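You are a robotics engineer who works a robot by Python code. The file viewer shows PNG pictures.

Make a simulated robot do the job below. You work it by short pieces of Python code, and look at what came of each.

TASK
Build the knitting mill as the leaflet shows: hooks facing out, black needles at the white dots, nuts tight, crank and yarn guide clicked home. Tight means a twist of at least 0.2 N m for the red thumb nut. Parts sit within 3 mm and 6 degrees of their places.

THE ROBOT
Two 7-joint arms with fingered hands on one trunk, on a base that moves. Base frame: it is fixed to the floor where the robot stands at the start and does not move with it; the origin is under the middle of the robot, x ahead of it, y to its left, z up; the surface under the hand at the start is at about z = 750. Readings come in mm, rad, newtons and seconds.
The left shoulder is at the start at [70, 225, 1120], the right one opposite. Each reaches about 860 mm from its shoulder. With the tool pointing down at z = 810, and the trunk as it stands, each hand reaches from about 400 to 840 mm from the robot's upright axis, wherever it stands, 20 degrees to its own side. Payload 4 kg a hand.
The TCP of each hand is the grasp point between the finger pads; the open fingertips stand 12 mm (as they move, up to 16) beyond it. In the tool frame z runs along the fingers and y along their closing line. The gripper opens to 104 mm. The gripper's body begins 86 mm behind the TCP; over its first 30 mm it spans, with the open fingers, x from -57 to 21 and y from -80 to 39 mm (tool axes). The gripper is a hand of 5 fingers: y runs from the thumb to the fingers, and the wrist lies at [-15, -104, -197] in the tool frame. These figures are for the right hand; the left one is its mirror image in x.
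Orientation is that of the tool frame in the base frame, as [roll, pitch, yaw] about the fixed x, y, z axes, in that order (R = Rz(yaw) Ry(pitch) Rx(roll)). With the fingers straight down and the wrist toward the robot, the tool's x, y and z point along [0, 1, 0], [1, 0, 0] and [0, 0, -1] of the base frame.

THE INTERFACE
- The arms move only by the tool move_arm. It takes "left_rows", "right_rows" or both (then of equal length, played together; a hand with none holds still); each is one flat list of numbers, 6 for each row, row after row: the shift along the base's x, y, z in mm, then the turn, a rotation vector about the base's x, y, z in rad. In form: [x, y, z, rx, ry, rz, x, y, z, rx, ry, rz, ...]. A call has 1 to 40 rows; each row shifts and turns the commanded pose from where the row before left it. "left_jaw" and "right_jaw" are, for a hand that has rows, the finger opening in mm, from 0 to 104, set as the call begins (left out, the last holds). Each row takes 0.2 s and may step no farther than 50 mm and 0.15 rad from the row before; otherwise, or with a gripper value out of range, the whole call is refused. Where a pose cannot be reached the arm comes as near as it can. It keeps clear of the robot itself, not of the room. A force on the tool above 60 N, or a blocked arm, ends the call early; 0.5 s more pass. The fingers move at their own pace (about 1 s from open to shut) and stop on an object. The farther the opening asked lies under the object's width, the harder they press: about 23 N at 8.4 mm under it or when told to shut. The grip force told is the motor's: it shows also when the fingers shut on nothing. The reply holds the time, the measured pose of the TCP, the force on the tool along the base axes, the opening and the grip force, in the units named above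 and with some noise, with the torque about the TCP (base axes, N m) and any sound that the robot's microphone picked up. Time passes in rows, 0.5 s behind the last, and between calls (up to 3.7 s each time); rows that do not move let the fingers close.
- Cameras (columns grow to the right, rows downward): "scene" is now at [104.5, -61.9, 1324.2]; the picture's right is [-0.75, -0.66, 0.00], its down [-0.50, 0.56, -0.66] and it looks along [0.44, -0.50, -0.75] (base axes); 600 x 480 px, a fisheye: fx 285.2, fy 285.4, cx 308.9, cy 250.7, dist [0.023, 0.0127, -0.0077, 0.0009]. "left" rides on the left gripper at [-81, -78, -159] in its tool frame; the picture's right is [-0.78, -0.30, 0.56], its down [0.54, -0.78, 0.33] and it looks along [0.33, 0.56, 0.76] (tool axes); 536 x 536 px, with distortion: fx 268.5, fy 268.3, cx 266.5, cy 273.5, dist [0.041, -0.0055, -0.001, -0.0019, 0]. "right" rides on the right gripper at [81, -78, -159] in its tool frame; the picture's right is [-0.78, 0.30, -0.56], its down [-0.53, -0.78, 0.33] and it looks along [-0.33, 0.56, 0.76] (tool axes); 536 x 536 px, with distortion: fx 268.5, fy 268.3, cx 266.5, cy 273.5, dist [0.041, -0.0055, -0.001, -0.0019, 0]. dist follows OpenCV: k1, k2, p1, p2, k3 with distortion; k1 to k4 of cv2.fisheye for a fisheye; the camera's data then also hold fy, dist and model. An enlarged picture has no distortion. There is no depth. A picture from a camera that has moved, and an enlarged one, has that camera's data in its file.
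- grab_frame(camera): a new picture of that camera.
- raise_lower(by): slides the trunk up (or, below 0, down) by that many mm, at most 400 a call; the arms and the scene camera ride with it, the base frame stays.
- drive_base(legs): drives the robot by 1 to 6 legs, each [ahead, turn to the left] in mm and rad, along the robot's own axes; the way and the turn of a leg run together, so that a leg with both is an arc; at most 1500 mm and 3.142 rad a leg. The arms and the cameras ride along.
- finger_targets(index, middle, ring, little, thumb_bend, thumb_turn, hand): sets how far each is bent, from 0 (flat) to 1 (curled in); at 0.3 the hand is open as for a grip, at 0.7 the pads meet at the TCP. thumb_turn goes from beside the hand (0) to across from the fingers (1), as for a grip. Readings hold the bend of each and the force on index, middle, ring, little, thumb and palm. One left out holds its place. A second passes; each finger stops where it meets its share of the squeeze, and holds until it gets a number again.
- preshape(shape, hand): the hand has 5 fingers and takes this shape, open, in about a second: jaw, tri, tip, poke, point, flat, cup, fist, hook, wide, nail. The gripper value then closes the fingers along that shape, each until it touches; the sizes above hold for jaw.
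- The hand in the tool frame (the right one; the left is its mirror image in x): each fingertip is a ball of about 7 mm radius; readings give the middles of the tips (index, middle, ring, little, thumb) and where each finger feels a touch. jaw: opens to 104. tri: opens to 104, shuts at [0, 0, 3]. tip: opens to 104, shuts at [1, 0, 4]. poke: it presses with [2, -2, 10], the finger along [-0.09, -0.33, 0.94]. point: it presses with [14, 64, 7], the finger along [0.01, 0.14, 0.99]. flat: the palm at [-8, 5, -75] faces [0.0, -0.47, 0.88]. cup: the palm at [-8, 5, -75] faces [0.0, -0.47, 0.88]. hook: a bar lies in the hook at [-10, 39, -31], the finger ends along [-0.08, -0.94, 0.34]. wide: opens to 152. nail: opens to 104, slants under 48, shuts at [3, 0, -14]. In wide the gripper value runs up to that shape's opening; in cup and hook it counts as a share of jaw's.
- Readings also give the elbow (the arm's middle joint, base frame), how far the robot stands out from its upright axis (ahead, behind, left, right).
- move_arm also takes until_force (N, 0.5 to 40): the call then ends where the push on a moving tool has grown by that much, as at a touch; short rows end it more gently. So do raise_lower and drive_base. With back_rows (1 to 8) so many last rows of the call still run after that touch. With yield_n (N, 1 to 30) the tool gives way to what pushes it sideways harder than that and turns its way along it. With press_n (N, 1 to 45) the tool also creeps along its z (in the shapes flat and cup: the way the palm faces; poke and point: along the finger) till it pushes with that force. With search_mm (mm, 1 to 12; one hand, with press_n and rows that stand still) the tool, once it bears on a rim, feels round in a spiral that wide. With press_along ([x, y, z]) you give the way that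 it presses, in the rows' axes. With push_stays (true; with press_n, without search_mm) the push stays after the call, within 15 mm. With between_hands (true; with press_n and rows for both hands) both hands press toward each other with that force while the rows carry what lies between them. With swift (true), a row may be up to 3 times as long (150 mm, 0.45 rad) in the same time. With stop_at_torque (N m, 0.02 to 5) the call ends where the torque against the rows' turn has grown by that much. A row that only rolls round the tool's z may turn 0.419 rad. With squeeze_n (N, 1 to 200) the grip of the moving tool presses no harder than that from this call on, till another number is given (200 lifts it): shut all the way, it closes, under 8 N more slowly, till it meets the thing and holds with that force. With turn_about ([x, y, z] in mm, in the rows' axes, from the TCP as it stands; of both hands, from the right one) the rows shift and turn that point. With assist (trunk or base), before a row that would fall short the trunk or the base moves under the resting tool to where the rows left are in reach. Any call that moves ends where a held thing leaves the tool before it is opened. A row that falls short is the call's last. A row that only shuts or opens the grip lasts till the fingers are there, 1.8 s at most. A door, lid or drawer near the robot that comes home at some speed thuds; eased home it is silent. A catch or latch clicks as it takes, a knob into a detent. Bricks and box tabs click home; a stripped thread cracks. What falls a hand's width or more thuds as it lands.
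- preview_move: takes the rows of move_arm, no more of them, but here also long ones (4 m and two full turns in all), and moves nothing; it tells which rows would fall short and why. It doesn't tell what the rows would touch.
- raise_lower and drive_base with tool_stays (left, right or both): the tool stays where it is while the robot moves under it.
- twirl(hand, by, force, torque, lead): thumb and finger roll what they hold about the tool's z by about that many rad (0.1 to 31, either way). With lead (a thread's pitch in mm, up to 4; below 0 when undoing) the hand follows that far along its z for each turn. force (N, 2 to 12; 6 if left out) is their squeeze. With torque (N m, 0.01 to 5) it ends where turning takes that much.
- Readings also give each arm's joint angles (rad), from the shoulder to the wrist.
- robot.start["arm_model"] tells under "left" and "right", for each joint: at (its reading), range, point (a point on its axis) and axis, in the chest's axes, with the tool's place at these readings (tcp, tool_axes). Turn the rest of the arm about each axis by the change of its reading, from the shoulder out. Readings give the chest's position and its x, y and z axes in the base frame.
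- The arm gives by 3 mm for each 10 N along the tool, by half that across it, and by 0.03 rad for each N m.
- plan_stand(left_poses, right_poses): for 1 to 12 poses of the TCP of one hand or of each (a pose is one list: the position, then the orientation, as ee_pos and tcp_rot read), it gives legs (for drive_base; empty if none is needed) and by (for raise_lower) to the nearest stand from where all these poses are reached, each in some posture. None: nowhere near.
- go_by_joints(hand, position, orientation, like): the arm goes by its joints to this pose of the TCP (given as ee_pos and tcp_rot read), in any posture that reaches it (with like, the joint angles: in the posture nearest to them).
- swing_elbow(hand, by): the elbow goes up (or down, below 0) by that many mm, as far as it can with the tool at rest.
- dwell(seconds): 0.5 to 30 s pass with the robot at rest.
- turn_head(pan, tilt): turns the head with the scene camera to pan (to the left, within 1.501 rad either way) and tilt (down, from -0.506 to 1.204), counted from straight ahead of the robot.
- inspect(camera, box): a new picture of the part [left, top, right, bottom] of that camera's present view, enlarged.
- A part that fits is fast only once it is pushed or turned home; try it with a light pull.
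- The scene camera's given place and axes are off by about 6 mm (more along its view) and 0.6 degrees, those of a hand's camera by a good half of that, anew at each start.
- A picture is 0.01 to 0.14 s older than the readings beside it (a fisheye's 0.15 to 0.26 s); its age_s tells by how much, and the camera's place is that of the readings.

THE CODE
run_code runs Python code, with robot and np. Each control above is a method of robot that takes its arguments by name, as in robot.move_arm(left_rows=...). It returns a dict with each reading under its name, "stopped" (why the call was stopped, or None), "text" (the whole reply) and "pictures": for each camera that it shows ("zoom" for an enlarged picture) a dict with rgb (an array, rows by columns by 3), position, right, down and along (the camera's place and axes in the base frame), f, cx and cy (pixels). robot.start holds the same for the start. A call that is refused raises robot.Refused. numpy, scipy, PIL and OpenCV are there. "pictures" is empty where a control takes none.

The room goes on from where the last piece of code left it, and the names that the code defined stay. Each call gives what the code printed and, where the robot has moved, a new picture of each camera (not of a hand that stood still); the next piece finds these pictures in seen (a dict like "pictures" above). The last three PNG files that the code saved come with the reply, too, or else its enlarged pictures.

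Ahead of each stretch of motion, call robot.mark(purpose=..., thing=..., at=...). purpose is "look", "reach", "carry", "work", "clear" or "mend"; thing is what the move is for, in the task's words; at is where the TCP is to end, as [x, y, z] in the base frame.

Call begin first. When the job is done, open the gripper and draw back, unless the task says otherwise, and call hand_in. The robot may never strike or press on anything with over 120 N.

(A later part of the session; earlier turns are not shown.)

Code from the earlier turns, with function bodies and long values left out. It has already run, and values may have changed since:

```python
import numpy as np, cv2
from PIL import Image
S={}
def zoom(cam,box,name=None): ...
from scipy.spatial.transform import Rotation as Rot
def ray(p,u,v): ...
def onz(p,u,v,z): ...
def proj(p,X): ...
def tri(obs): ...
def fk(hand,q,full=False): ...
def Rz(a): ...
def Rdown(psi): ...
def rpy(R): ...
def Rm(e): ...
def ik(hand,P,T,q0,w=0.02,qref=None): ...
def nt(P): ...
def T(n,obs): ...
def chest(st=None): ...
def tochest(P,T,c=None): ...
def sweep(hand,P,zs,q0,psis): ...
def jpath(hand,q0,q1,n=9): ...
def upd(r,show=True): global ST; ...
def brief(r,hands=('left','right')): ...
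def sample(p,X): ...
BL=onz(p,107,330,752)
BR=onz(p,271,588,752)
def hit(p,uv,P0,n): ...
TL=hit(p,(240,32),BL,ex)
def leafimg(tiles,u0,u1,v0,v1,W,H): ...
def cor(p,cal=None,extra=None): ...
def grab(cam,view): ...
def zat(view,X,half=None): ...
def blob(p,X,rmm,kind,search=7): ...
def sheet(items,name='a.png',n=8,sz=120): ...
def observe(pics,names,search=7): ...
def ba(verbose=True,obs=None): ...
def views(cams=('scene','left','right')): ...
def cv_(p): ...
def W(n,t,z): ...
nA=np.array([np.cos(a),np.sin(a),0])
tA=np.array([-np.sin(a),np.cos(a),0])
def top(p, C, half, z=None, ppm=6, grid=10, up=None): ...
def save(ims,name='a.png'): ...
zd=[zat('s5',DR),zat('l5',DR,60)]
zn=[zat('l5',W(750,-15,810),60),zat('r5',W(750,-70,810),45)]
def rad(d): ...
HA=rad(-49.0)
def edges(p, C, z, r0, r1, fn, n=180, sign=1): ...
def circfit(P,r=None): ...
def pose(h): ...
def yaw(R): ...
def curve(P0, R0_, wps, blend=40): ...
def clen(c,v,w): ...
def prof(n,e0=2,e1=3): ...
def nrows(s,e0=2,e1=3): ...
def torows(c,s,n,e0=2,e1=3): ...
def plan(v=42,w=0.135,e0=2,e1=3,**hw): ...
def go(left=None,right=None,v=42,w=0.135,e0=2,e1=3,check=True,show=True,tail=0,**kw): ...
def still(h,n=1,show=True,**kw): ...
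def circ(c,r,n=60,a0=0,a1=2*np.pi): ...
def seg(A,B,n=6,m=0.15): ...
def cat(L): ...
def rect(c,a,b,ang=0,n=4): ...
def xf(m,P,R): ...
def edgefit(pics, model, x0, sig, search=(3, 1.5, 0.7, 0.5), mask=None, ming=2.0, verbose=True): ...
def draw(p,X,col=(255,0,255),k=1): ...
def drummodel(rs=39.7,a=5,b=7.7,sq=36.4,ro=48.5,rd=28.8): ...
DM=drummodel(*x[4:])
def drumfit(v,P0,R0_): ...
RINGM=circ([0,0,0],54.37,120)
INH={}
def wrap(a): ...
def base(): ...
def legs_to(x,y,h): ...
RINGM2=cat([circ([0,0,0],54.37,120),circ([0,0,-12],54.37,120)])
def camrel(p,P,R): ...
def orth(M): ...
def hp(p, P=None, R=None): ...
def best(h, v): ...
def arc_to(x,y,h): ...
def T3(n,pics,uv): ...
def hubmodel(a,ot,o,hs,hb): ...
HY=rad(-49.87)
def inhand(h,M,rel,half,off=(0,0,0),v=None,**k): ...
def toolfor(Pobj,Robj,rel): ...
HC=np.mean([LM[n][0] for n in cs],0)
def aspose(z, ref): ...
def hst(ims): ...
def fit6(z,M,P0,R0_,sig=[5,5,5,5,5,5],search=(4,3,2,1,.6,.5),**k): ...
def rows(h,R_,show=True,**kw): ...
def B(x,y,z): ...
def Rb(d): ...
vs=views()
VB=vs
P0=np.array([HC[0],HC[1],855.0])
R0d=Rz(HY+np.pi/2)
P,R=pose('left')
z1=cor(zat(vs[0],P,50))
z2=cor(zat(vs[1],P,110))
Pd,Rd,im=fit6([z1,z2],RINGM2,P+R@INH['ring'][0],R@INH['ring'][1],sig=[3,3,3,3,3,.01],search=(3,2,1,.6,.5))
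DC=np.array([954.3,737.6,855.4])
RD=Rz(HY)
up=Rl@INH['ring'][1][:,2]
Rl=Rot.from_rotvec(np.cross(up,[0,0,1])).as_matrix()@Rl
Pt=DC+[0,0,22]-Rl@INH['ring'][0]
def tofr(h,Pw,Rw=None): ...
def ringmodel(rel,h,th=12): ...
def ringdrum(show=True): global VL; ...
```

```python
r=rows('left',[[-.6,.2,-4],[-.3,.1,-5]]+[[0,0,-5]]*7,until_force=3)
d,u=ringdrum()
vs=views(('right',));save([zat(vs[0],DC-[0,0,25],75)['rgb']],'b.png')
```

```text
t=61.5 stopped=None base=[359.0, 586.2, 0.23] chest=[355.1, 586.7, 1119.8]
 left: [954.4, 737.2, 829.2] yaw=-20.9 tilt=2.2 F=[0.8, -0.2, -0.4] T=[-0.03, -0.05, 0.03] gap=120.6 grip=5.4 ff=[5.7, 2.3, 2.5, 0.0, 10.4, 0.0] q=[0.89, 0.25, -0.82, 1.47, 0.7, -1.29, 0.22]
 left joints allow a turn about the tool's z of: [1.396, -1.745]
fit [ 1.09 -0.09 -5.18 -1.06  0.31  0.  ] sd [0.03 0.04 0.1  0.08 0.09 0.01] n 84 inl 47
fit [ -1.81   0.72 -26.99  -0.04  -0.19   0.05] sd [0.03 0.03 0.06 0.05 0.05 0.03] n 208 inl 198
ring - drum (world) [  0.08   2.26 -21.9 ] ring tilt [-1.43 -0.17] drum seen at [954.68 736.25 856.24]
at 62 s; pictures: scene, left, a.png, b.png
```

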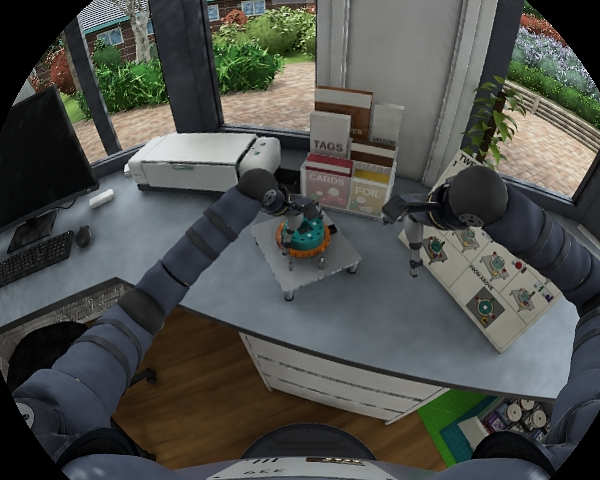

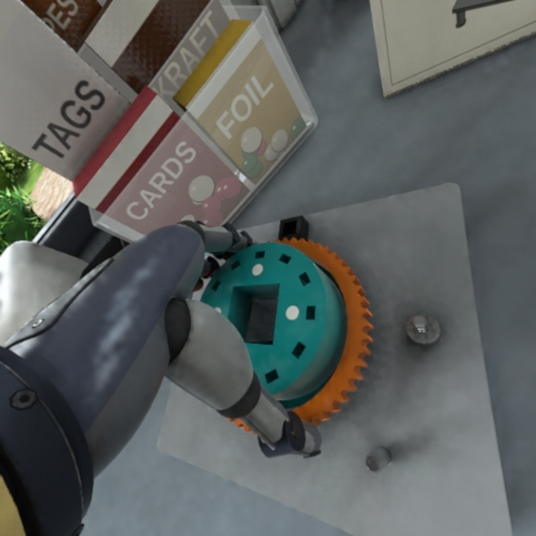

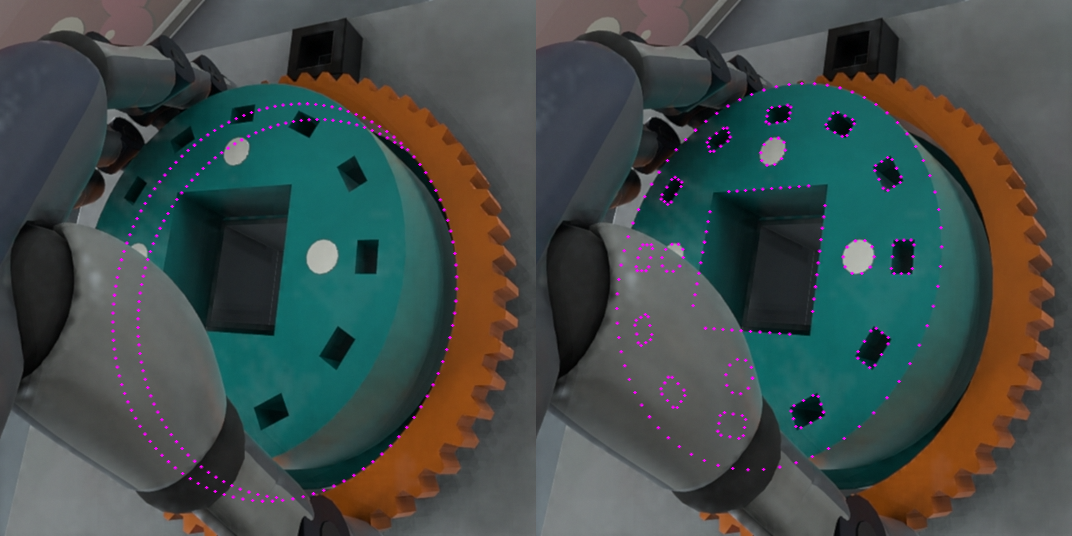

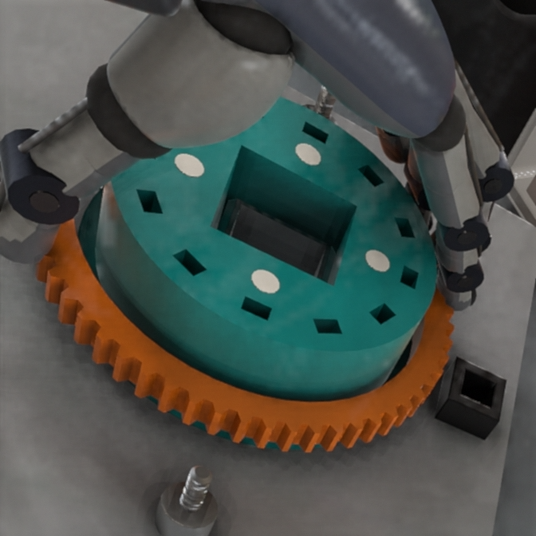

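```python
vs=views()
def orange_mask(p,e,X):
    im=p['rgb'].astype(int);H,W_=im.shape[:2];ok=np.zeros(len(e),bool)
    for du,dv in[(3,0),(-3,0),(0,3),(0,-3)]:
        u=np.clip(e[:,0]+du,0,W_-1).astype(int);v=np.clip(e[:,1]+dv,0,H-1).astype(int);c=im[v,u]
        ok|=(c[:,0]>1.45*c[:,1])&(c[:,0]>2.2*c[:,2])&(c[:,0]>60)
    return ok
ims=[];zz=[]
for v,ref in((vs[0],VB[0]),(vs[2],VB[2])):
    z=aspose(zat(v,DC-[0,0,20],50 if v[0]=='s' else 75),ref)
    Pd,Rd,im=fit6(z,DM,DC,RD,sig=[5,5,5,.3,.3,3],search=(3,2,1,.6,.5))
    q=dict(z);q['position']=z['position']+(DC-Pd);zz.append(q)
q=hp(zat(vs[1],DC-[0,0,20],110),*pose('left'));Pd,Rd,im=fit6(q,DM,DC,RD,sig=[5,5,5,.3,.3,3],search=(3,2,1,.6,.5));q['position']=q['position']+(DC-Pd);zz.append(q)
Pr_,Rr_,im=fit6(zz,RINGM,DC+[0,1,-22],np.eye(3),sig=[3,3,3,1,1,.01],search=(2,1.5,1,.6,.5),mask=orange_mask);print(Pr_-DC);save([im])
```

```text
fit [952.43 737.04 856.31  -0.05   0.07  -0.01] sd [0.17 0.04 0.17 0.04 0.04 0.03] n 242 inl 180
fit [954.38 736.48 855.4   -0.12   0.     0.02] sd [0.08 0.06 0.1  0.04 0.04 0.02] n 252 inl 217
fit [954.72 736.24 856.22  -0.16   0.03  -0.05] sd [0.04 0.01 0.06 0.06 0.05 0.02] n 209 inl 199
fit [953.94 739.75 833.95   0.35  -0.26   0.  ] sd [0.03 0.02 0.07 0.04 0.08 0.01] n 165 inl 144
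[ -0.36   2.15 -21.45]
at 62 s; pictures: a.png
```

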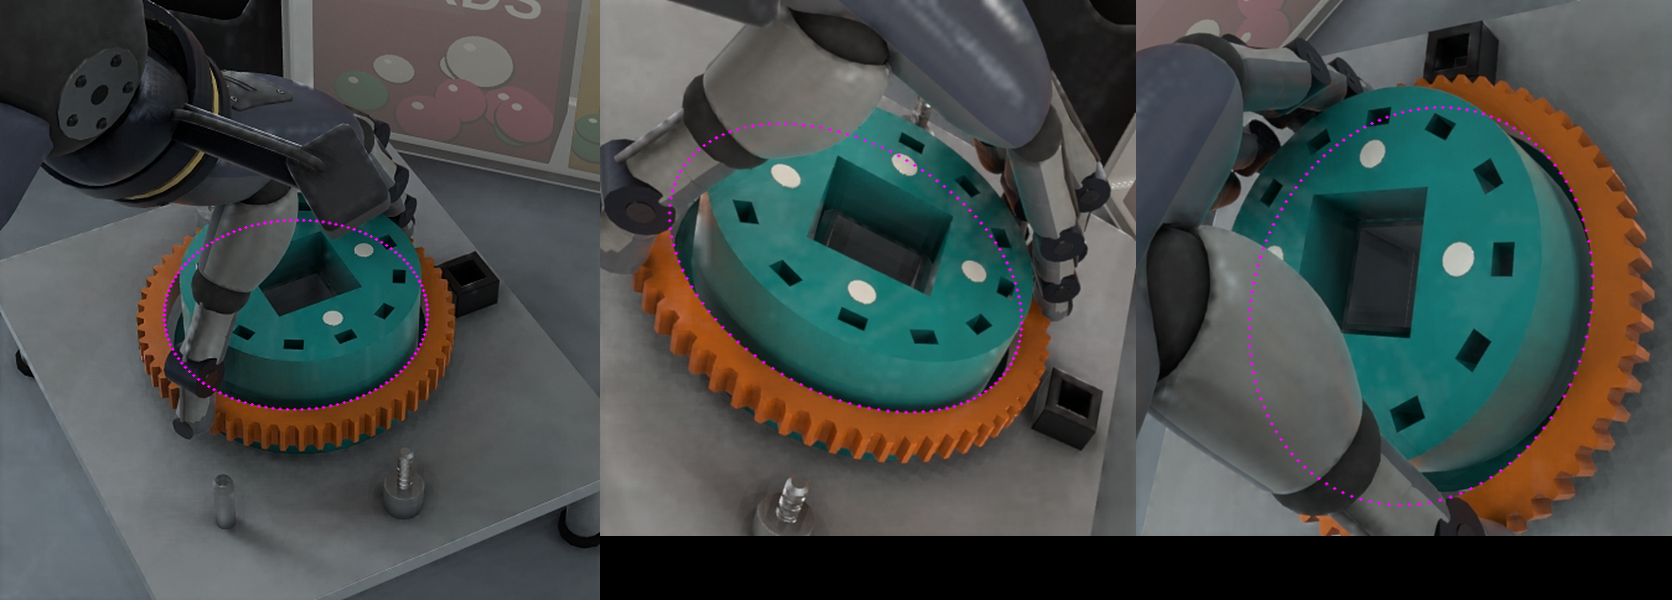

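```python
r=rows('left',[[.3,-1.6,-1],[.05,-.55,-1.5]]+[[0,0,-2.5]]*6,until_force=4)
def ringcheck(z0=-36):
    vs=views();zz=[]
    for v in vs:
        q=cor(zat(v,DC-[0,0,20],{'s':50,'r':75,'l':110}[v[0]]))
        Pd,Rd,im=fit6(q,DM,DC,RD,sig=[5,5,5,.3,.3,3],search=(4,3,2,1,.6,.5),verbose=False);q['position']=q['position']+(DC-Pd);zz.append(q)
    Pr_,Rr_,im=fit6(zz,RINGM,DC+[0,0,z0],np.eye(3),sig=[3,3,3,3,3,.01],search=(3,2,1.5,1,.6,.5),mask=orange_mask);print(Pr_-DC);save([im])
ringcheck(-21.5-(829.2-r['left_ee_pos'][2]));print(r['left_touch'])
```

```text
t=63.5 stopped=stopped in row 7 (left hand): the force on the tool changed by as much as was asked; the commanded pose now lies on the row's line, as far along as the tool got base=[359.0, 586.2, 0.23] chest=[354.8, 586.7, 1119.7]
 left: [954.8, 735.1, 819.7] yaw=-20.9 tilt=2.2 F=[0.2, -0.4, 1.3] T=[0.02, 0.01, 0.03] gap=121.2 grip=5.3 ff=[5.4, 1.8, 2.0, 0.0, 9.6, 0.0] q=[0.88, 0.24, -0.82, 1.46, 0.69, -1.27, 0.22]
 left joints allow a turn about the tool's z of: [1.396, -1.745] | stopped in row 7 (left hand): the force on the tool changed by as much as was asked; the commanded pose now lies on the row's line, as far along as the tool got
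fit [953.48 737.19 824.72   0.28  -0.19   0.  ] sd [0.03 0.01 0.06 0.06 0.07 0.01] n 168 inl 135
[ -0.82  -0.41 -30.68]
[[-6.0, 62.4, -2.5], [9.3, 62.9, 0.3], [26.3, 57.7, -2.8], None, [-1.0, -65.1, -5.2]]
at 63 s; pictures: scene, left, a.png
```

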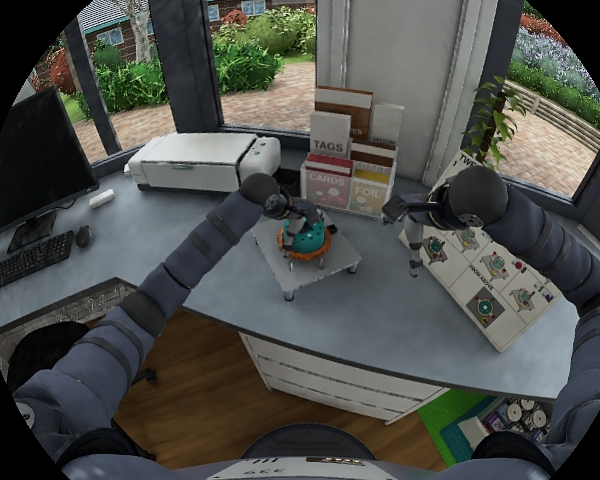

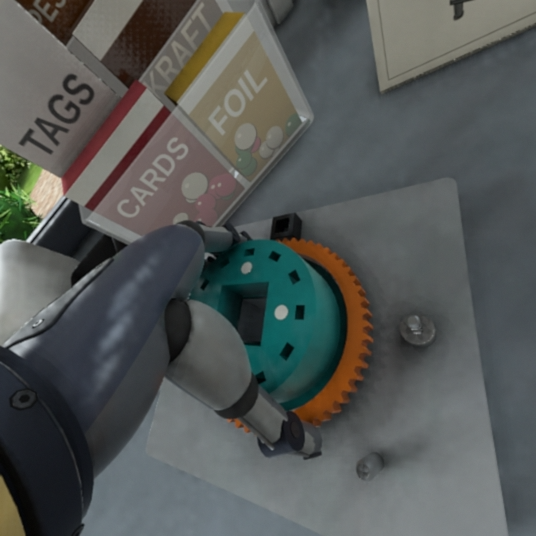

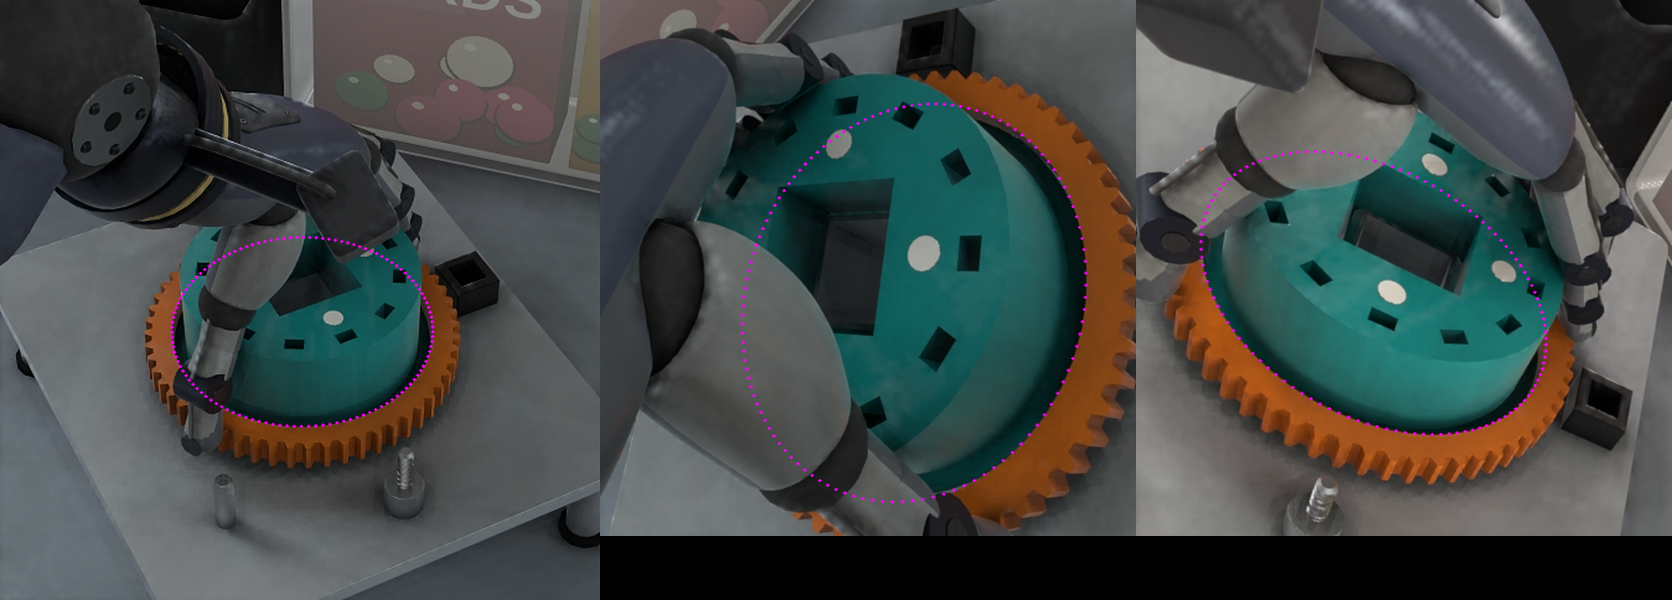

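```python
pz=[cv_(z) for z in zd];D0=np.array([298.58,-441.56,806.55]);ims=[]
zz=[]
for q in pz:
    Pd,Rd,im=fit6(q,DM,D0,Rz(rad(-59.06)),sig=[5,5,5,.3,.3,3],search=(2,1,.6,.5),verbose=False);q=dict(q);q['position']=q['position']+(D0-Pd);zz.append(q)
def fm(x,i):
    c=zz[i]['position']-D0;a=np.arctan2(c[1],c[0])
    return xf(cat([circ([0,0,-x[1]],x[0],60,a-1.7,a+1.7),circ([0,0,-x[2]],x[0],40,a-1.2,a+1.2),circ([0,0,-x[1]],48.72,40,a-1.2,a+1.2)]),D0,np.eye(3))
x=edgefit(zz,fm,[53.5,40,50],[2,4,3],search=(3,2,1,.6,.5),ming=1)
save([draw(q,fm(x,i)[0]) for i,q in enumerate(zz)])
print(r['text'][-900:])
```

```text
fit [53.83 37.83 49.18] sd [0.02 0.03 0.04] n 258 inl 199

right_finger_gap: 113.8
right_grip_force: 0.1
right_shape: wide
right_bend: [0.26, 0.27, 0.26, 0.23, 0.12, 0.97]
right_finger forces: [0.0, 0.0, 0.0, 0.0, 0.0, 0.0]
right_fingertips: [[6.0, 64.2, -0.1], [-10.7, 65.0, 0.0], [-28.1, 65.6, -2.2], [-43.2, 62.0, -23.5], [-0.1, -65.5, -2.5]]
right_joint angles: [1.15, 0.923, -1.0, 2.264, 0.956, -1.564, 0.99]
right_elbow: [724.1, 181.4, 1046.2]
left joints allow a turn about the tool's z of: [1.396, -1.745]
trunk travel left (down, up): [-616.0, 324.0]
robot x, y, heading: [359.0, 586.2, 0.23]
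stands out: [699.0, 270.0, 368.0, 552.0]
chest position: [354.8, 586.7, 1119.7]
chest axes: [[0.974, 0.2265, 0.0001], [-0.2265, 0.974, -0.0001], [-0.0001, 0.0, 1.0]]
head pan, tilt: [0.002, 0.85]
stopped in row 7 (left hand): the force on the tool changed by as much as was asked; the commanded pose now lies on the row's line, as far along as the tool got
at 63 s; pictures: a.png
```

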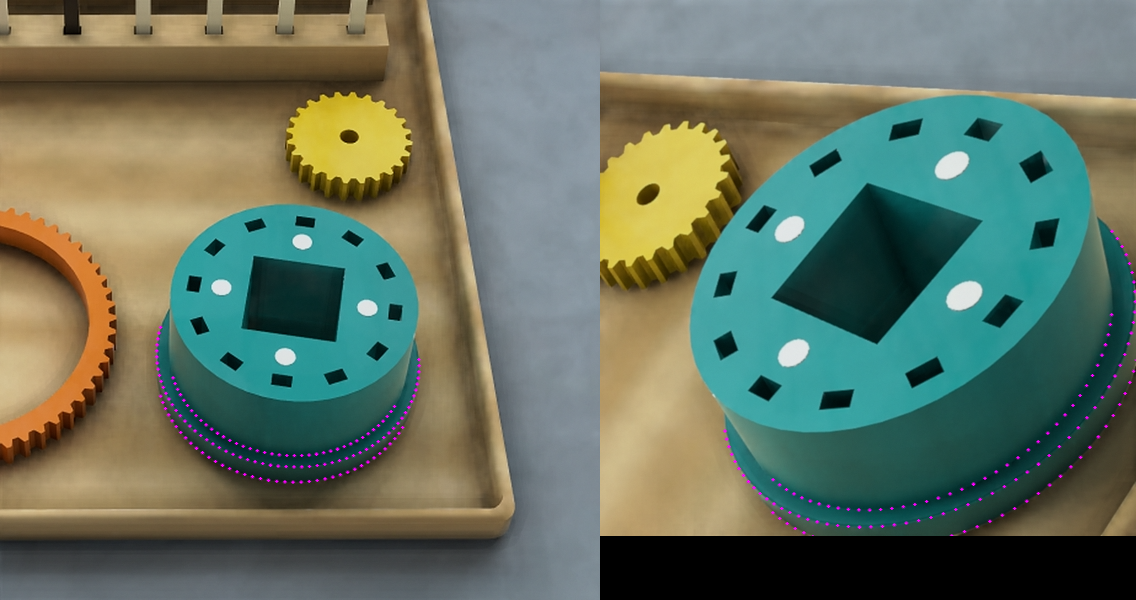

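```python
r=rows('left',[[.6,.3,-1]]+[[0,0,-2]]*4,until_force=6);print(r['left_touch'])
ringcheck(-30.7-(819.7-r['left_ee_pos'][2]))
```

```text
t=64.9 stopped=stopped in row 5 (left hand): the force on the tool changed by as much as was asked; the commanded pose now lies on the row's line, as far along as the tool got base=[359.0, 586.2, 0.23] chest=[354.6, 586.6, 1119.7]
 left: [954.1, 735.3, 818.4] yaw=-20.9 tilt=2.2 F=[-0.4, -0.7, 1.9] T=[-0.01, 0.0, -0.01] gap=121.2 grip=5.1 ff=[5.9, 1.7, 1.9, 0.1, 10.1, 0.1] q=[0.88, 0.24, -0.82, 1.45, 0.69, -1.27, 0.22]
 left joints allow a turn about the tool's z of: [1.396, -1.745] | stopped in row 5 (left hand): the force on the tool changed by as much as was asked; the commanded pose now lies on the row's line, as far along as the tool got
[[-5.7, 63.2, -3.6], [9.5, 63.2, 0.5], [25.4, 58.1, -2.8], None, [-0.4, -64.5, -5.6]]
fit [953.45 737.27 824.21   0.37  -0.01   0.  ] sd [0.03 0.01 0.07 0.06 0.07 0.01] n 166 inl 146
[ -0.85  -0.33 -31.19]
at 65 s; pictures: scene, a.png
```

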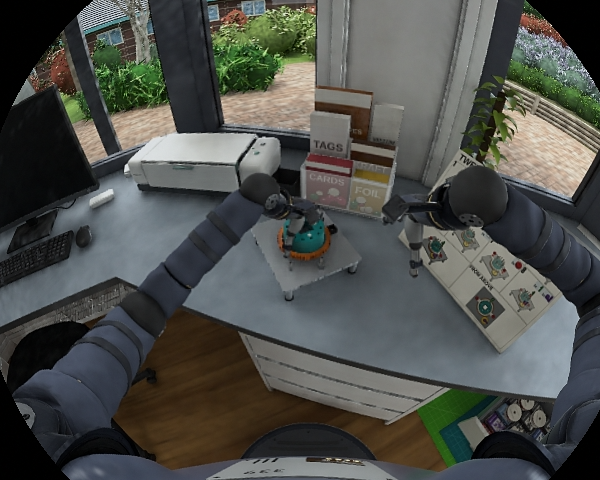

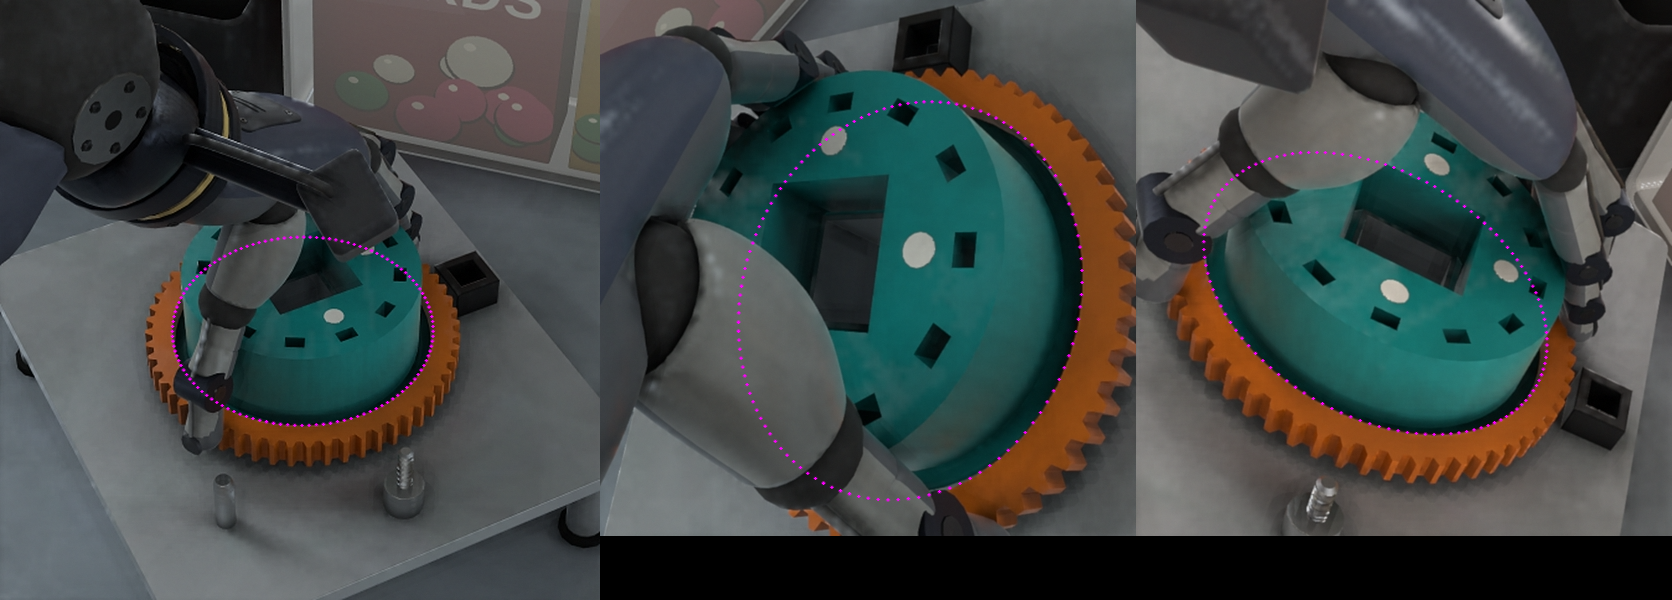

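```python
robot.mark(purpose='clear',thing='ring gear',at=B(480,170,950).tolist())
r=rows('left',[[0,0,0],[0,0,0],[0,0,1]],jaw=140)
P,R=pose('left')
r=go(left=[(P+[0,0,85],None,25),(B(480,170,950),Rb(-10))],e0=4)
ringcheck(-38)
```

```text
t=67.9 stopped=None base=[359.0, 586.2, 0.23] chest=[354.5, 586.9, 1119.8]
 left: [953.7, 735.4, 818.7] yaw=-20.9 tilt=2.2 F=[-1.7, 1.7, 1.4] T=[0.01, -0.07, 0.04] gap=142.7 grip=0.1 ff=[0.1, 0.1, 0.1, 0.0, 3.2, 0.0] q=[0.87, 0.24, -0.82, 1.46, 0.69, -1.27, 0.22]
 left joints allow a turn about the tool's z of: [1.396, -1.745]
t=70.5 stopped=None base=[359.0, 586.2, 0.23] chest=[355.0, 586.7, 1119.5]
 left: [785.0, 858.9, 950.4] yaw=2.8 tilt=0.3 F=[0.1, 0.4, 0.1] T=[-0.04, 0.01, 0.01] gap=140.1 grip=0.1 ff=[0.0, 0.1, 0.0, 0.0, 0.1, 0.0] q=[0.89, 0.73, -0.66, 2.25, 0.84, -1.79, 0.82]
 left joints allow a turn about the tool's z of: [3.84, -1.92]
fit [953.58 737.73 817.5    0.11   0.13  -0.  ] sd [0.03 0.02 0.05 0.04 0.07 0.01] n 217 inl 181
[ -0.72   0.13 -37.9 ]
at 70 s; pictures: scene, left, a.png
```

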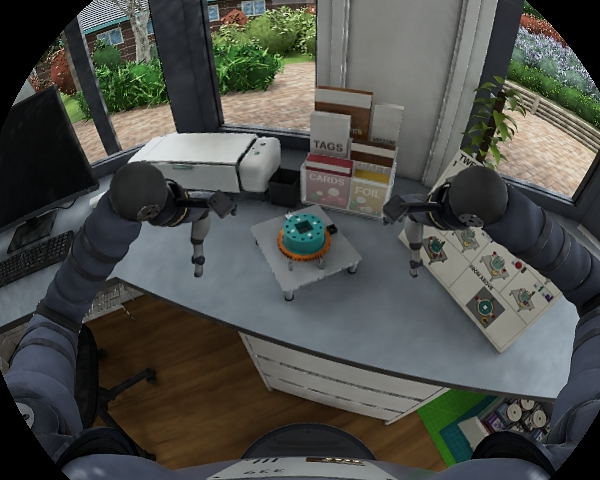

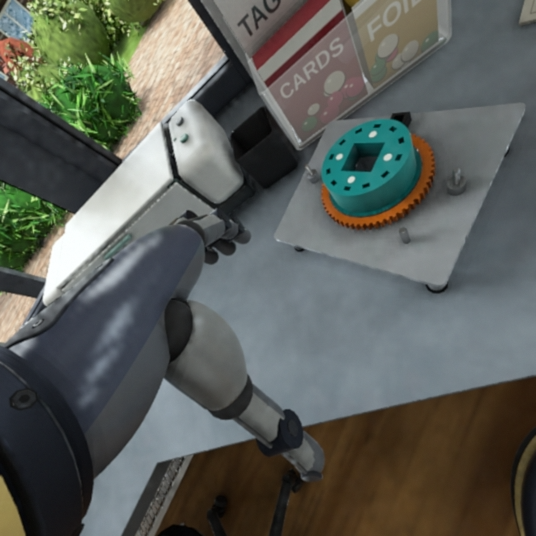

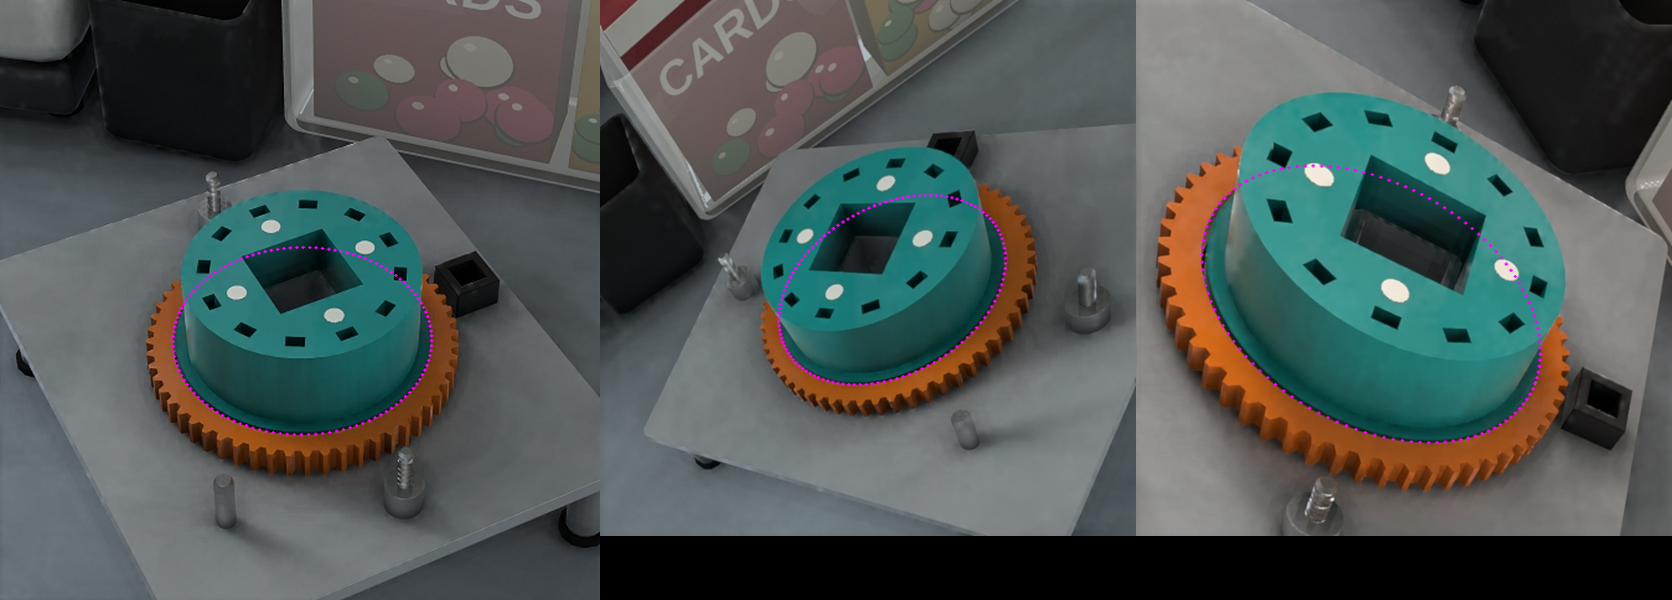

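```python
def millcam(v,half=None,sig=[5,5,5,.4,.4,1.5],verbose=False):
    # returns a function that puts any picture of this view into the mill frame (origin drum top centre, x to the socket)
    half=half or {'s':50,'r':75,'l':75}[v[0]]
    q=cor(zat(v,DC,half));Pd,Rd,im=fit6(q,DM,DC,RD,sig=sig,search=(4,3,2,1,.6,.5),verbose=verbose)
    def f(z):
        z=cor(z);o=dict(z);o['position']=Rd.T@(z['position']-Pd)
        for k in('right','down','along'): o[k]=Rd.T@z[k]
        return o
    f.Pd,f.Rd,f.im=Pd,Rd,im
    return f
def MW(x,y,z): return DC+RD@np.array([x,y,z],float)
vs=views();mc={v:millcam(v,verbose=True) for v in vs}
FE={}
for n,X in dict(shaft=(-66,-65,-35),studN=(0,-89.5,-30),studF=(0,89.5,-25),sock=(80,0,-40)).items():
    FE[n]=[mc[v](zat(v,MW(*X))) for v in vs]
def crop(p,X,mm=24,N=300):
    uv=proj(p,X);sc=p['f']/((np.array(X)-p['position'])@p['along']);k=N/(2*mm*sc)
    M=np.array([[k,0,N/2-k*uv[0]],[0,k,N/2-k*uv[1]]]);q=dict(p)
    q['rgb']=cv2.warpAffine(np.ascontiguousarray(p['rgb']),M,(N,N),flags=cv2.INTER_CUBIC);q['f']=p['f']*k;q['cx']=p['cx']*k+M[0,2];q['cy']=p['cy']*k+M[1,2];return q
FC={n:[crop(p,X) for p in FE[n]] for n,X in dict(shaft=(-66,-65,-35),studN=(0,-89.5,-32),sock=(80,0,-42),studF=(0,89.5,-30)).items()}
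im=np.vstack([np.hstack([FC[n][i]['rgb'] for n in FC]) for i in range(3)]);Image.fromarray(np.clip(im*1.5,0,255).astype(np.uint8)).save('a.png')
tl=[zat(vs[0],X) for X in [BL*.3+BR*.7+(TL-BL)*.15,BR*.9+BL*.1+(TL-BL)*.45,BR*.3+BL*.7+(TL-BL)*.15]]
tr=[zat(vs[2],X,60) for X in [BL*.3+BR*.7+(TL-BL)*.15]]
save([t['rgb'] for t in tl[:2]+tr],'b.png')
```

```text
fit [953.83 736.79 856.09  -0.01   0.16   0.03] sd [0.14 0.04 0.14 0.03 0.03 0.02] n 296 inl 283
fit [953.48 737.79 855.43  -0.22   0.21   0.05] sd [0.07 0.02 0.08 0.03 0.03 0.02] n 296 inl 272
fit [954.45 737.08 854.84  -0.1    0.08   0.01] sd [0.06 0.05 0.08 0.03 0.03 0.02] n 296 inl 272
at 70 s; pictures: a.png, b.png
```

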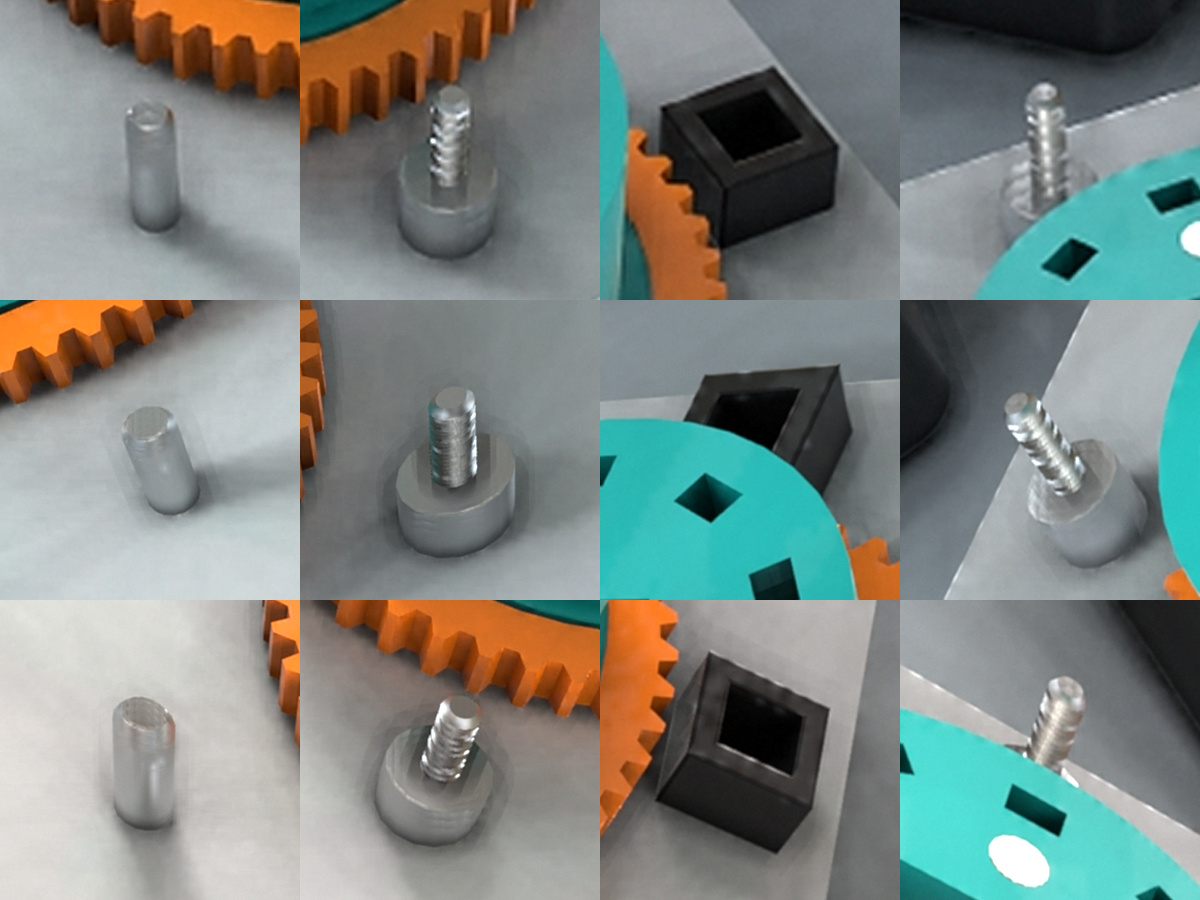

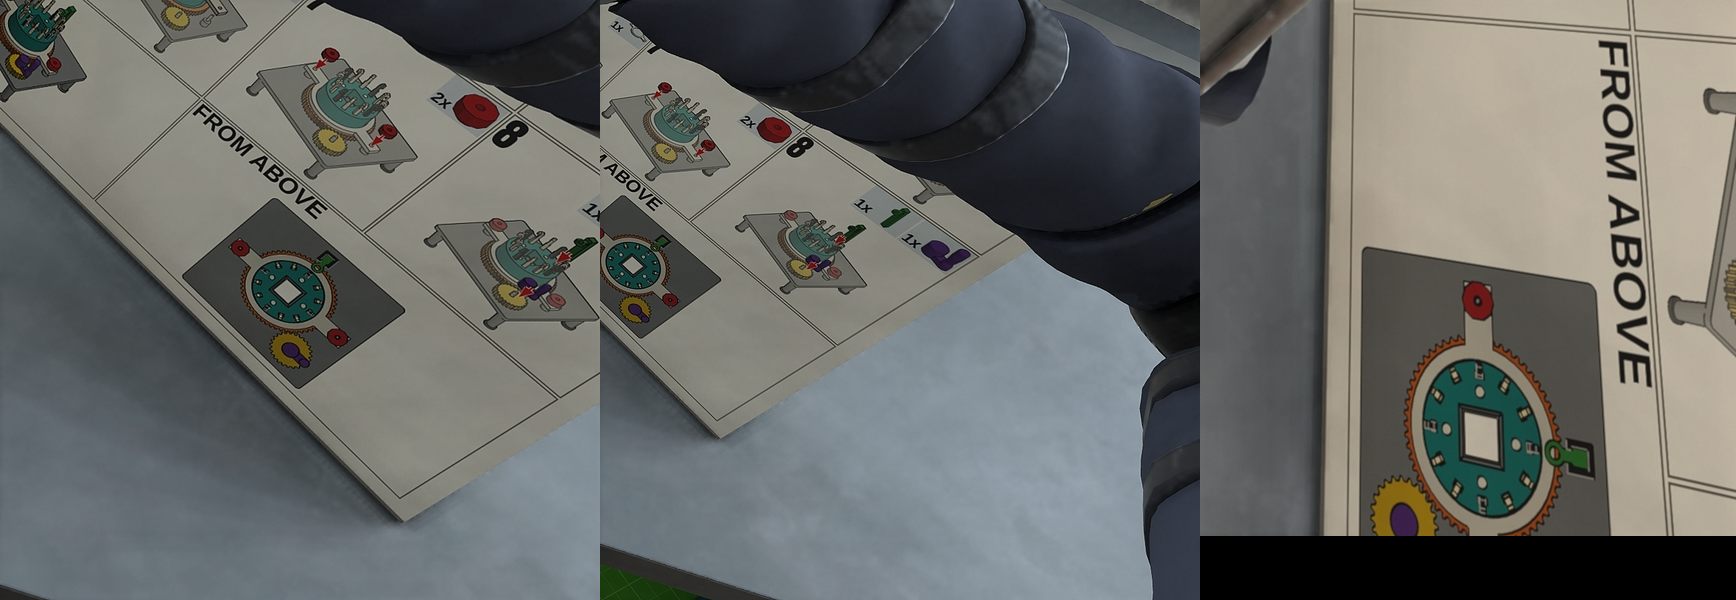

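```python
def TM(n,uv):
    X,e=tri([(p,*u) for p,u in zip(FC[n],uv) if u]);print(n,X,e);return X
SH=TM('shaft',[(149,114),(150,120),(146,113)]);TM('shaft',[(156,217),(177,196),(145,211)])
SN=TM('studN',[(153,96),(155,97),(160,107)]);TM('studN',[(147,178),(155,176),(140,168)])
SF=TM('studF',[(146,91),(118,103),(168,87)])
x=edgefit([FC['sock'][0],FC['sock'][2]],lambda x,i:cat([rect(x[:3],x[3],x[4],0,8),rect(x[:3],x[5],x[6],0,8)]),[80,0,-36,12,12,20,20],[3,3,3,2,2,2,2],search=(2,1,.6,.5),ming=0.6);SK=x
# rack: slots from stored close views
def N2W(n,t,z): return W(n,t,z)
for k in('rack1','rack2','rack3'): pass
ims=[top(S[k],W(750,-18,777),110,ppm=3,grid=10) for k in('rack1','rack2','rack3')];save(ims)
```

```text
shaft [-66.16 -66.81 -23.52] [0.24 0.16 0.19]
shaft [-66.39 -66.65 -50.42] [0.12 0.32 0.34]
studN [ -0.83 -90.8  -16.8 ] [0.12 0.11 0.03]
studN [ -0.57 -90.06 -38.04] [0.12 0.22 0.32]
studF [ -0.56  88.45 -17.01] [0.31 0.21 0.1 ]
fit [ 79.31  -0.36 -35.9   12.34  12.23  20.48  20.12] sd [0.05 0.09 0.1  0.03 0.05 0.05 0.05] n 128 inl 114
at 70 s; pictures: a.png
```

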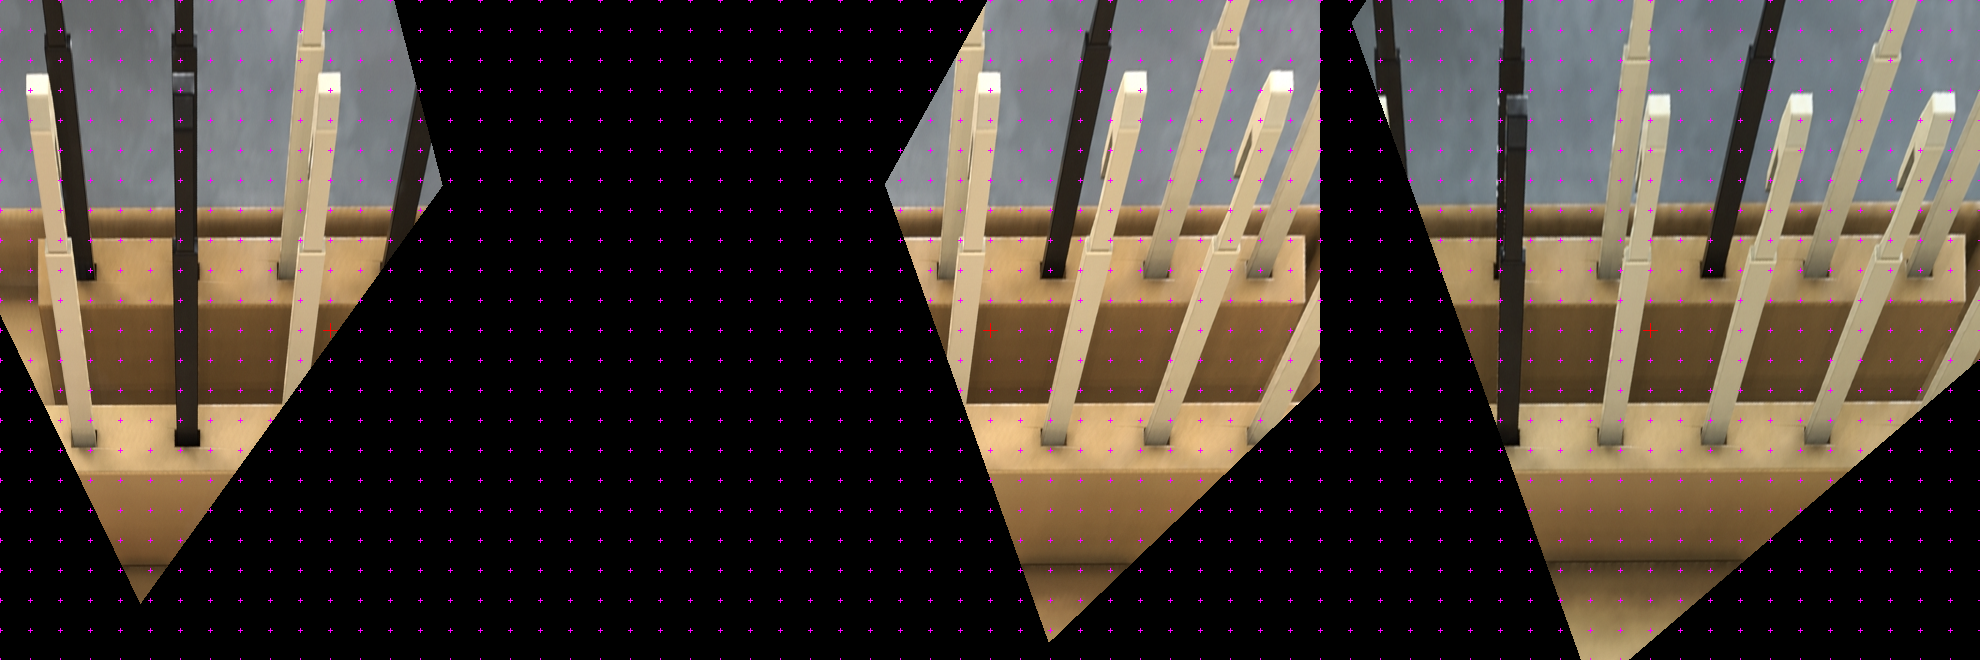

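```python
def plane(p,C,ex,ey,hx,hy,ppm=10,grid=5):
    Nx,Ny=int(2*hx*ppm),int(2*hy*ppm);a,b=np.meshgrid((np.arange(Nx)-Nx/2+.5)/ppm,(np.arange(Ny)-Ny/2+.5)/ppm)
    X=np.array(C)+a[...,None]*np.array(ex)-b[...,None]*np.array(ey);im,m=sample(p,X);im=im.copy();im[~m]=0
    if grid:
        for k in np.arange(-(hx//grid)*grid,hx+.1,grid):
            for l in np.arange(-(hy//grid)*grid,hy+.1,grid):
                cv2.drawMarker(im,(int(Nx/2+k*ppm),int(Ny/2+l*ppm)),(255,0,255) if(k or l) else (255,0,0),cv2.MARKER_CROSS,5 if(k or l) else 14)
    return im
Z=np.array([0,0,1.])
ims=[plane(cv_(zn[1]),W(714.5,-108.5-3.3,800),nA,Z,14,35),plane(cv_(zn[1]),W(714.5,-74-3.3,800),nA,Z,14,35),plane(cv_(zn[0]),W(714.5,-74+3.3,800),nA,Z,14,35),
     plane(cv_(S['rack2']),W(714.5-2,-39.5,800),-tA,Z,14,35),plane(cv_(S['rack3']),W(714.5-2,-39.5,800),-tA,Z,14,35)]
save(ims)
```

```text
at 70 s; pictures: a.png
```

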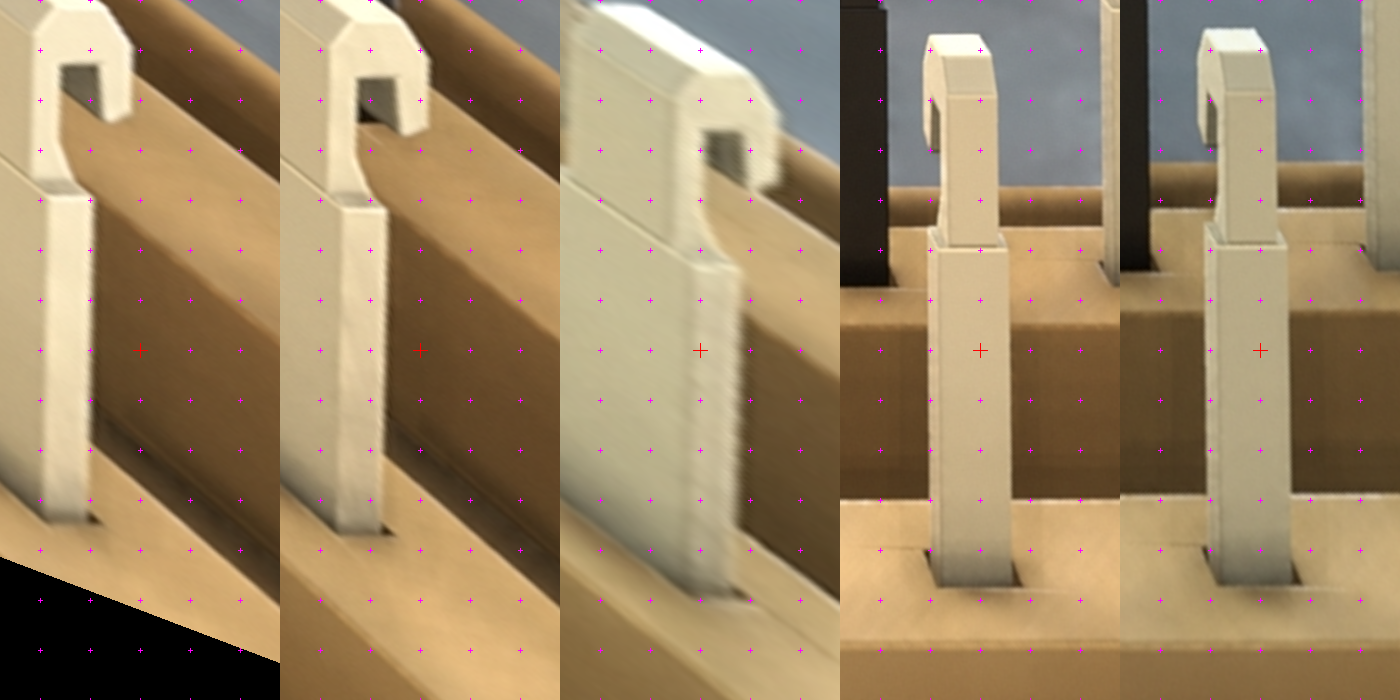

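```python
def back_to(x,y,h,hm=rad(64)):
    b=base();dh=wrap(hm-b[2])
    A=np.array([[np.cos(hm),np.sin(hm)-np.sin(b[2])],[np.sin(hm),np.cos(b[2])-np.cos(hm)]])
    s,rho=np.linalg.solve(A,b[:2]-np.array([x,y]));return [[-float(rho*dh),float(dh)],[-float(s),0],[0,float(wrap(h-hm))]]
PA=W(20,-15,0);L=back_to(PA[0],PA[1],HA);print(L)
robot.mark(purpose='reach',thing='yellow gear and black needle',at=[353,-557,765])
r=upd(robot.drive_base(legs=L))
r=upd(robot.preshape(shape='tri',hand='right'),False);print('tri',r['right_fingertips'],r['right_bend'])
r=upd(robot.preshape(shape='tip',hand='left'),False);print('tip',r['left_fingertips'],r['left_bend'])
```

```text
[[-118.63042035098252, 0.8886228121068545], [-600.9437931164443, 0], [0, -1.9722220547535922]]
t=80.8 stopped=None base=[11.7, -35.5, -0.862] chest=[10.6, -32.9, 1119.5]
 left: [450.6, -288.3, 949.1] yaw=-59.3 tilt=0.4 F=[0.2, 0.3, 0.4] T=[0.03, 0.01, -0.01] gap=140.1 grip=0.1 ff=[0.1, 0.0, 0.1, 0.0, 0.0, 0.1] q=[0.89, 0.73, -0.66, 2.24, 0.83, -1.79, 0.81]
 right: [192.1, -507.8, 946.5] yaw=-39.1 tilt=0.1 F=[0.2, -0.1, -0.5] T=[-0.02, 0.0, 0.0] gap=113.8 grip=0.1 ff=[0.0, 0.0, 0.0, 0.0, 0.0, 0.0] q=[1.15, 0.92, -1.0, 2.26, 0.96, -1.56, 0.99]
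tri [[8.5, 57.8, 2.8], [-9.7, 58.6, 4.3], [-24.9, -6.9, -51.2], [-37.7, -8.7, -55.7], [-0.1, -59.2, 1.4]] [0.3, 0.3, 0.92, 0.93, 0.35, 0.97]
tip [[0.3, 57.6, 3.0], [9.3, -2.8, -41.6], [26.4, -6.9, -49.8], [36.8, -8.1, -56.7], [-0.4, -59.3, 0.8]] [0.31, 0.9, 0.92, 0.92, 0.36, 0.98]
at 83 s; pictures: scene, right, left
```

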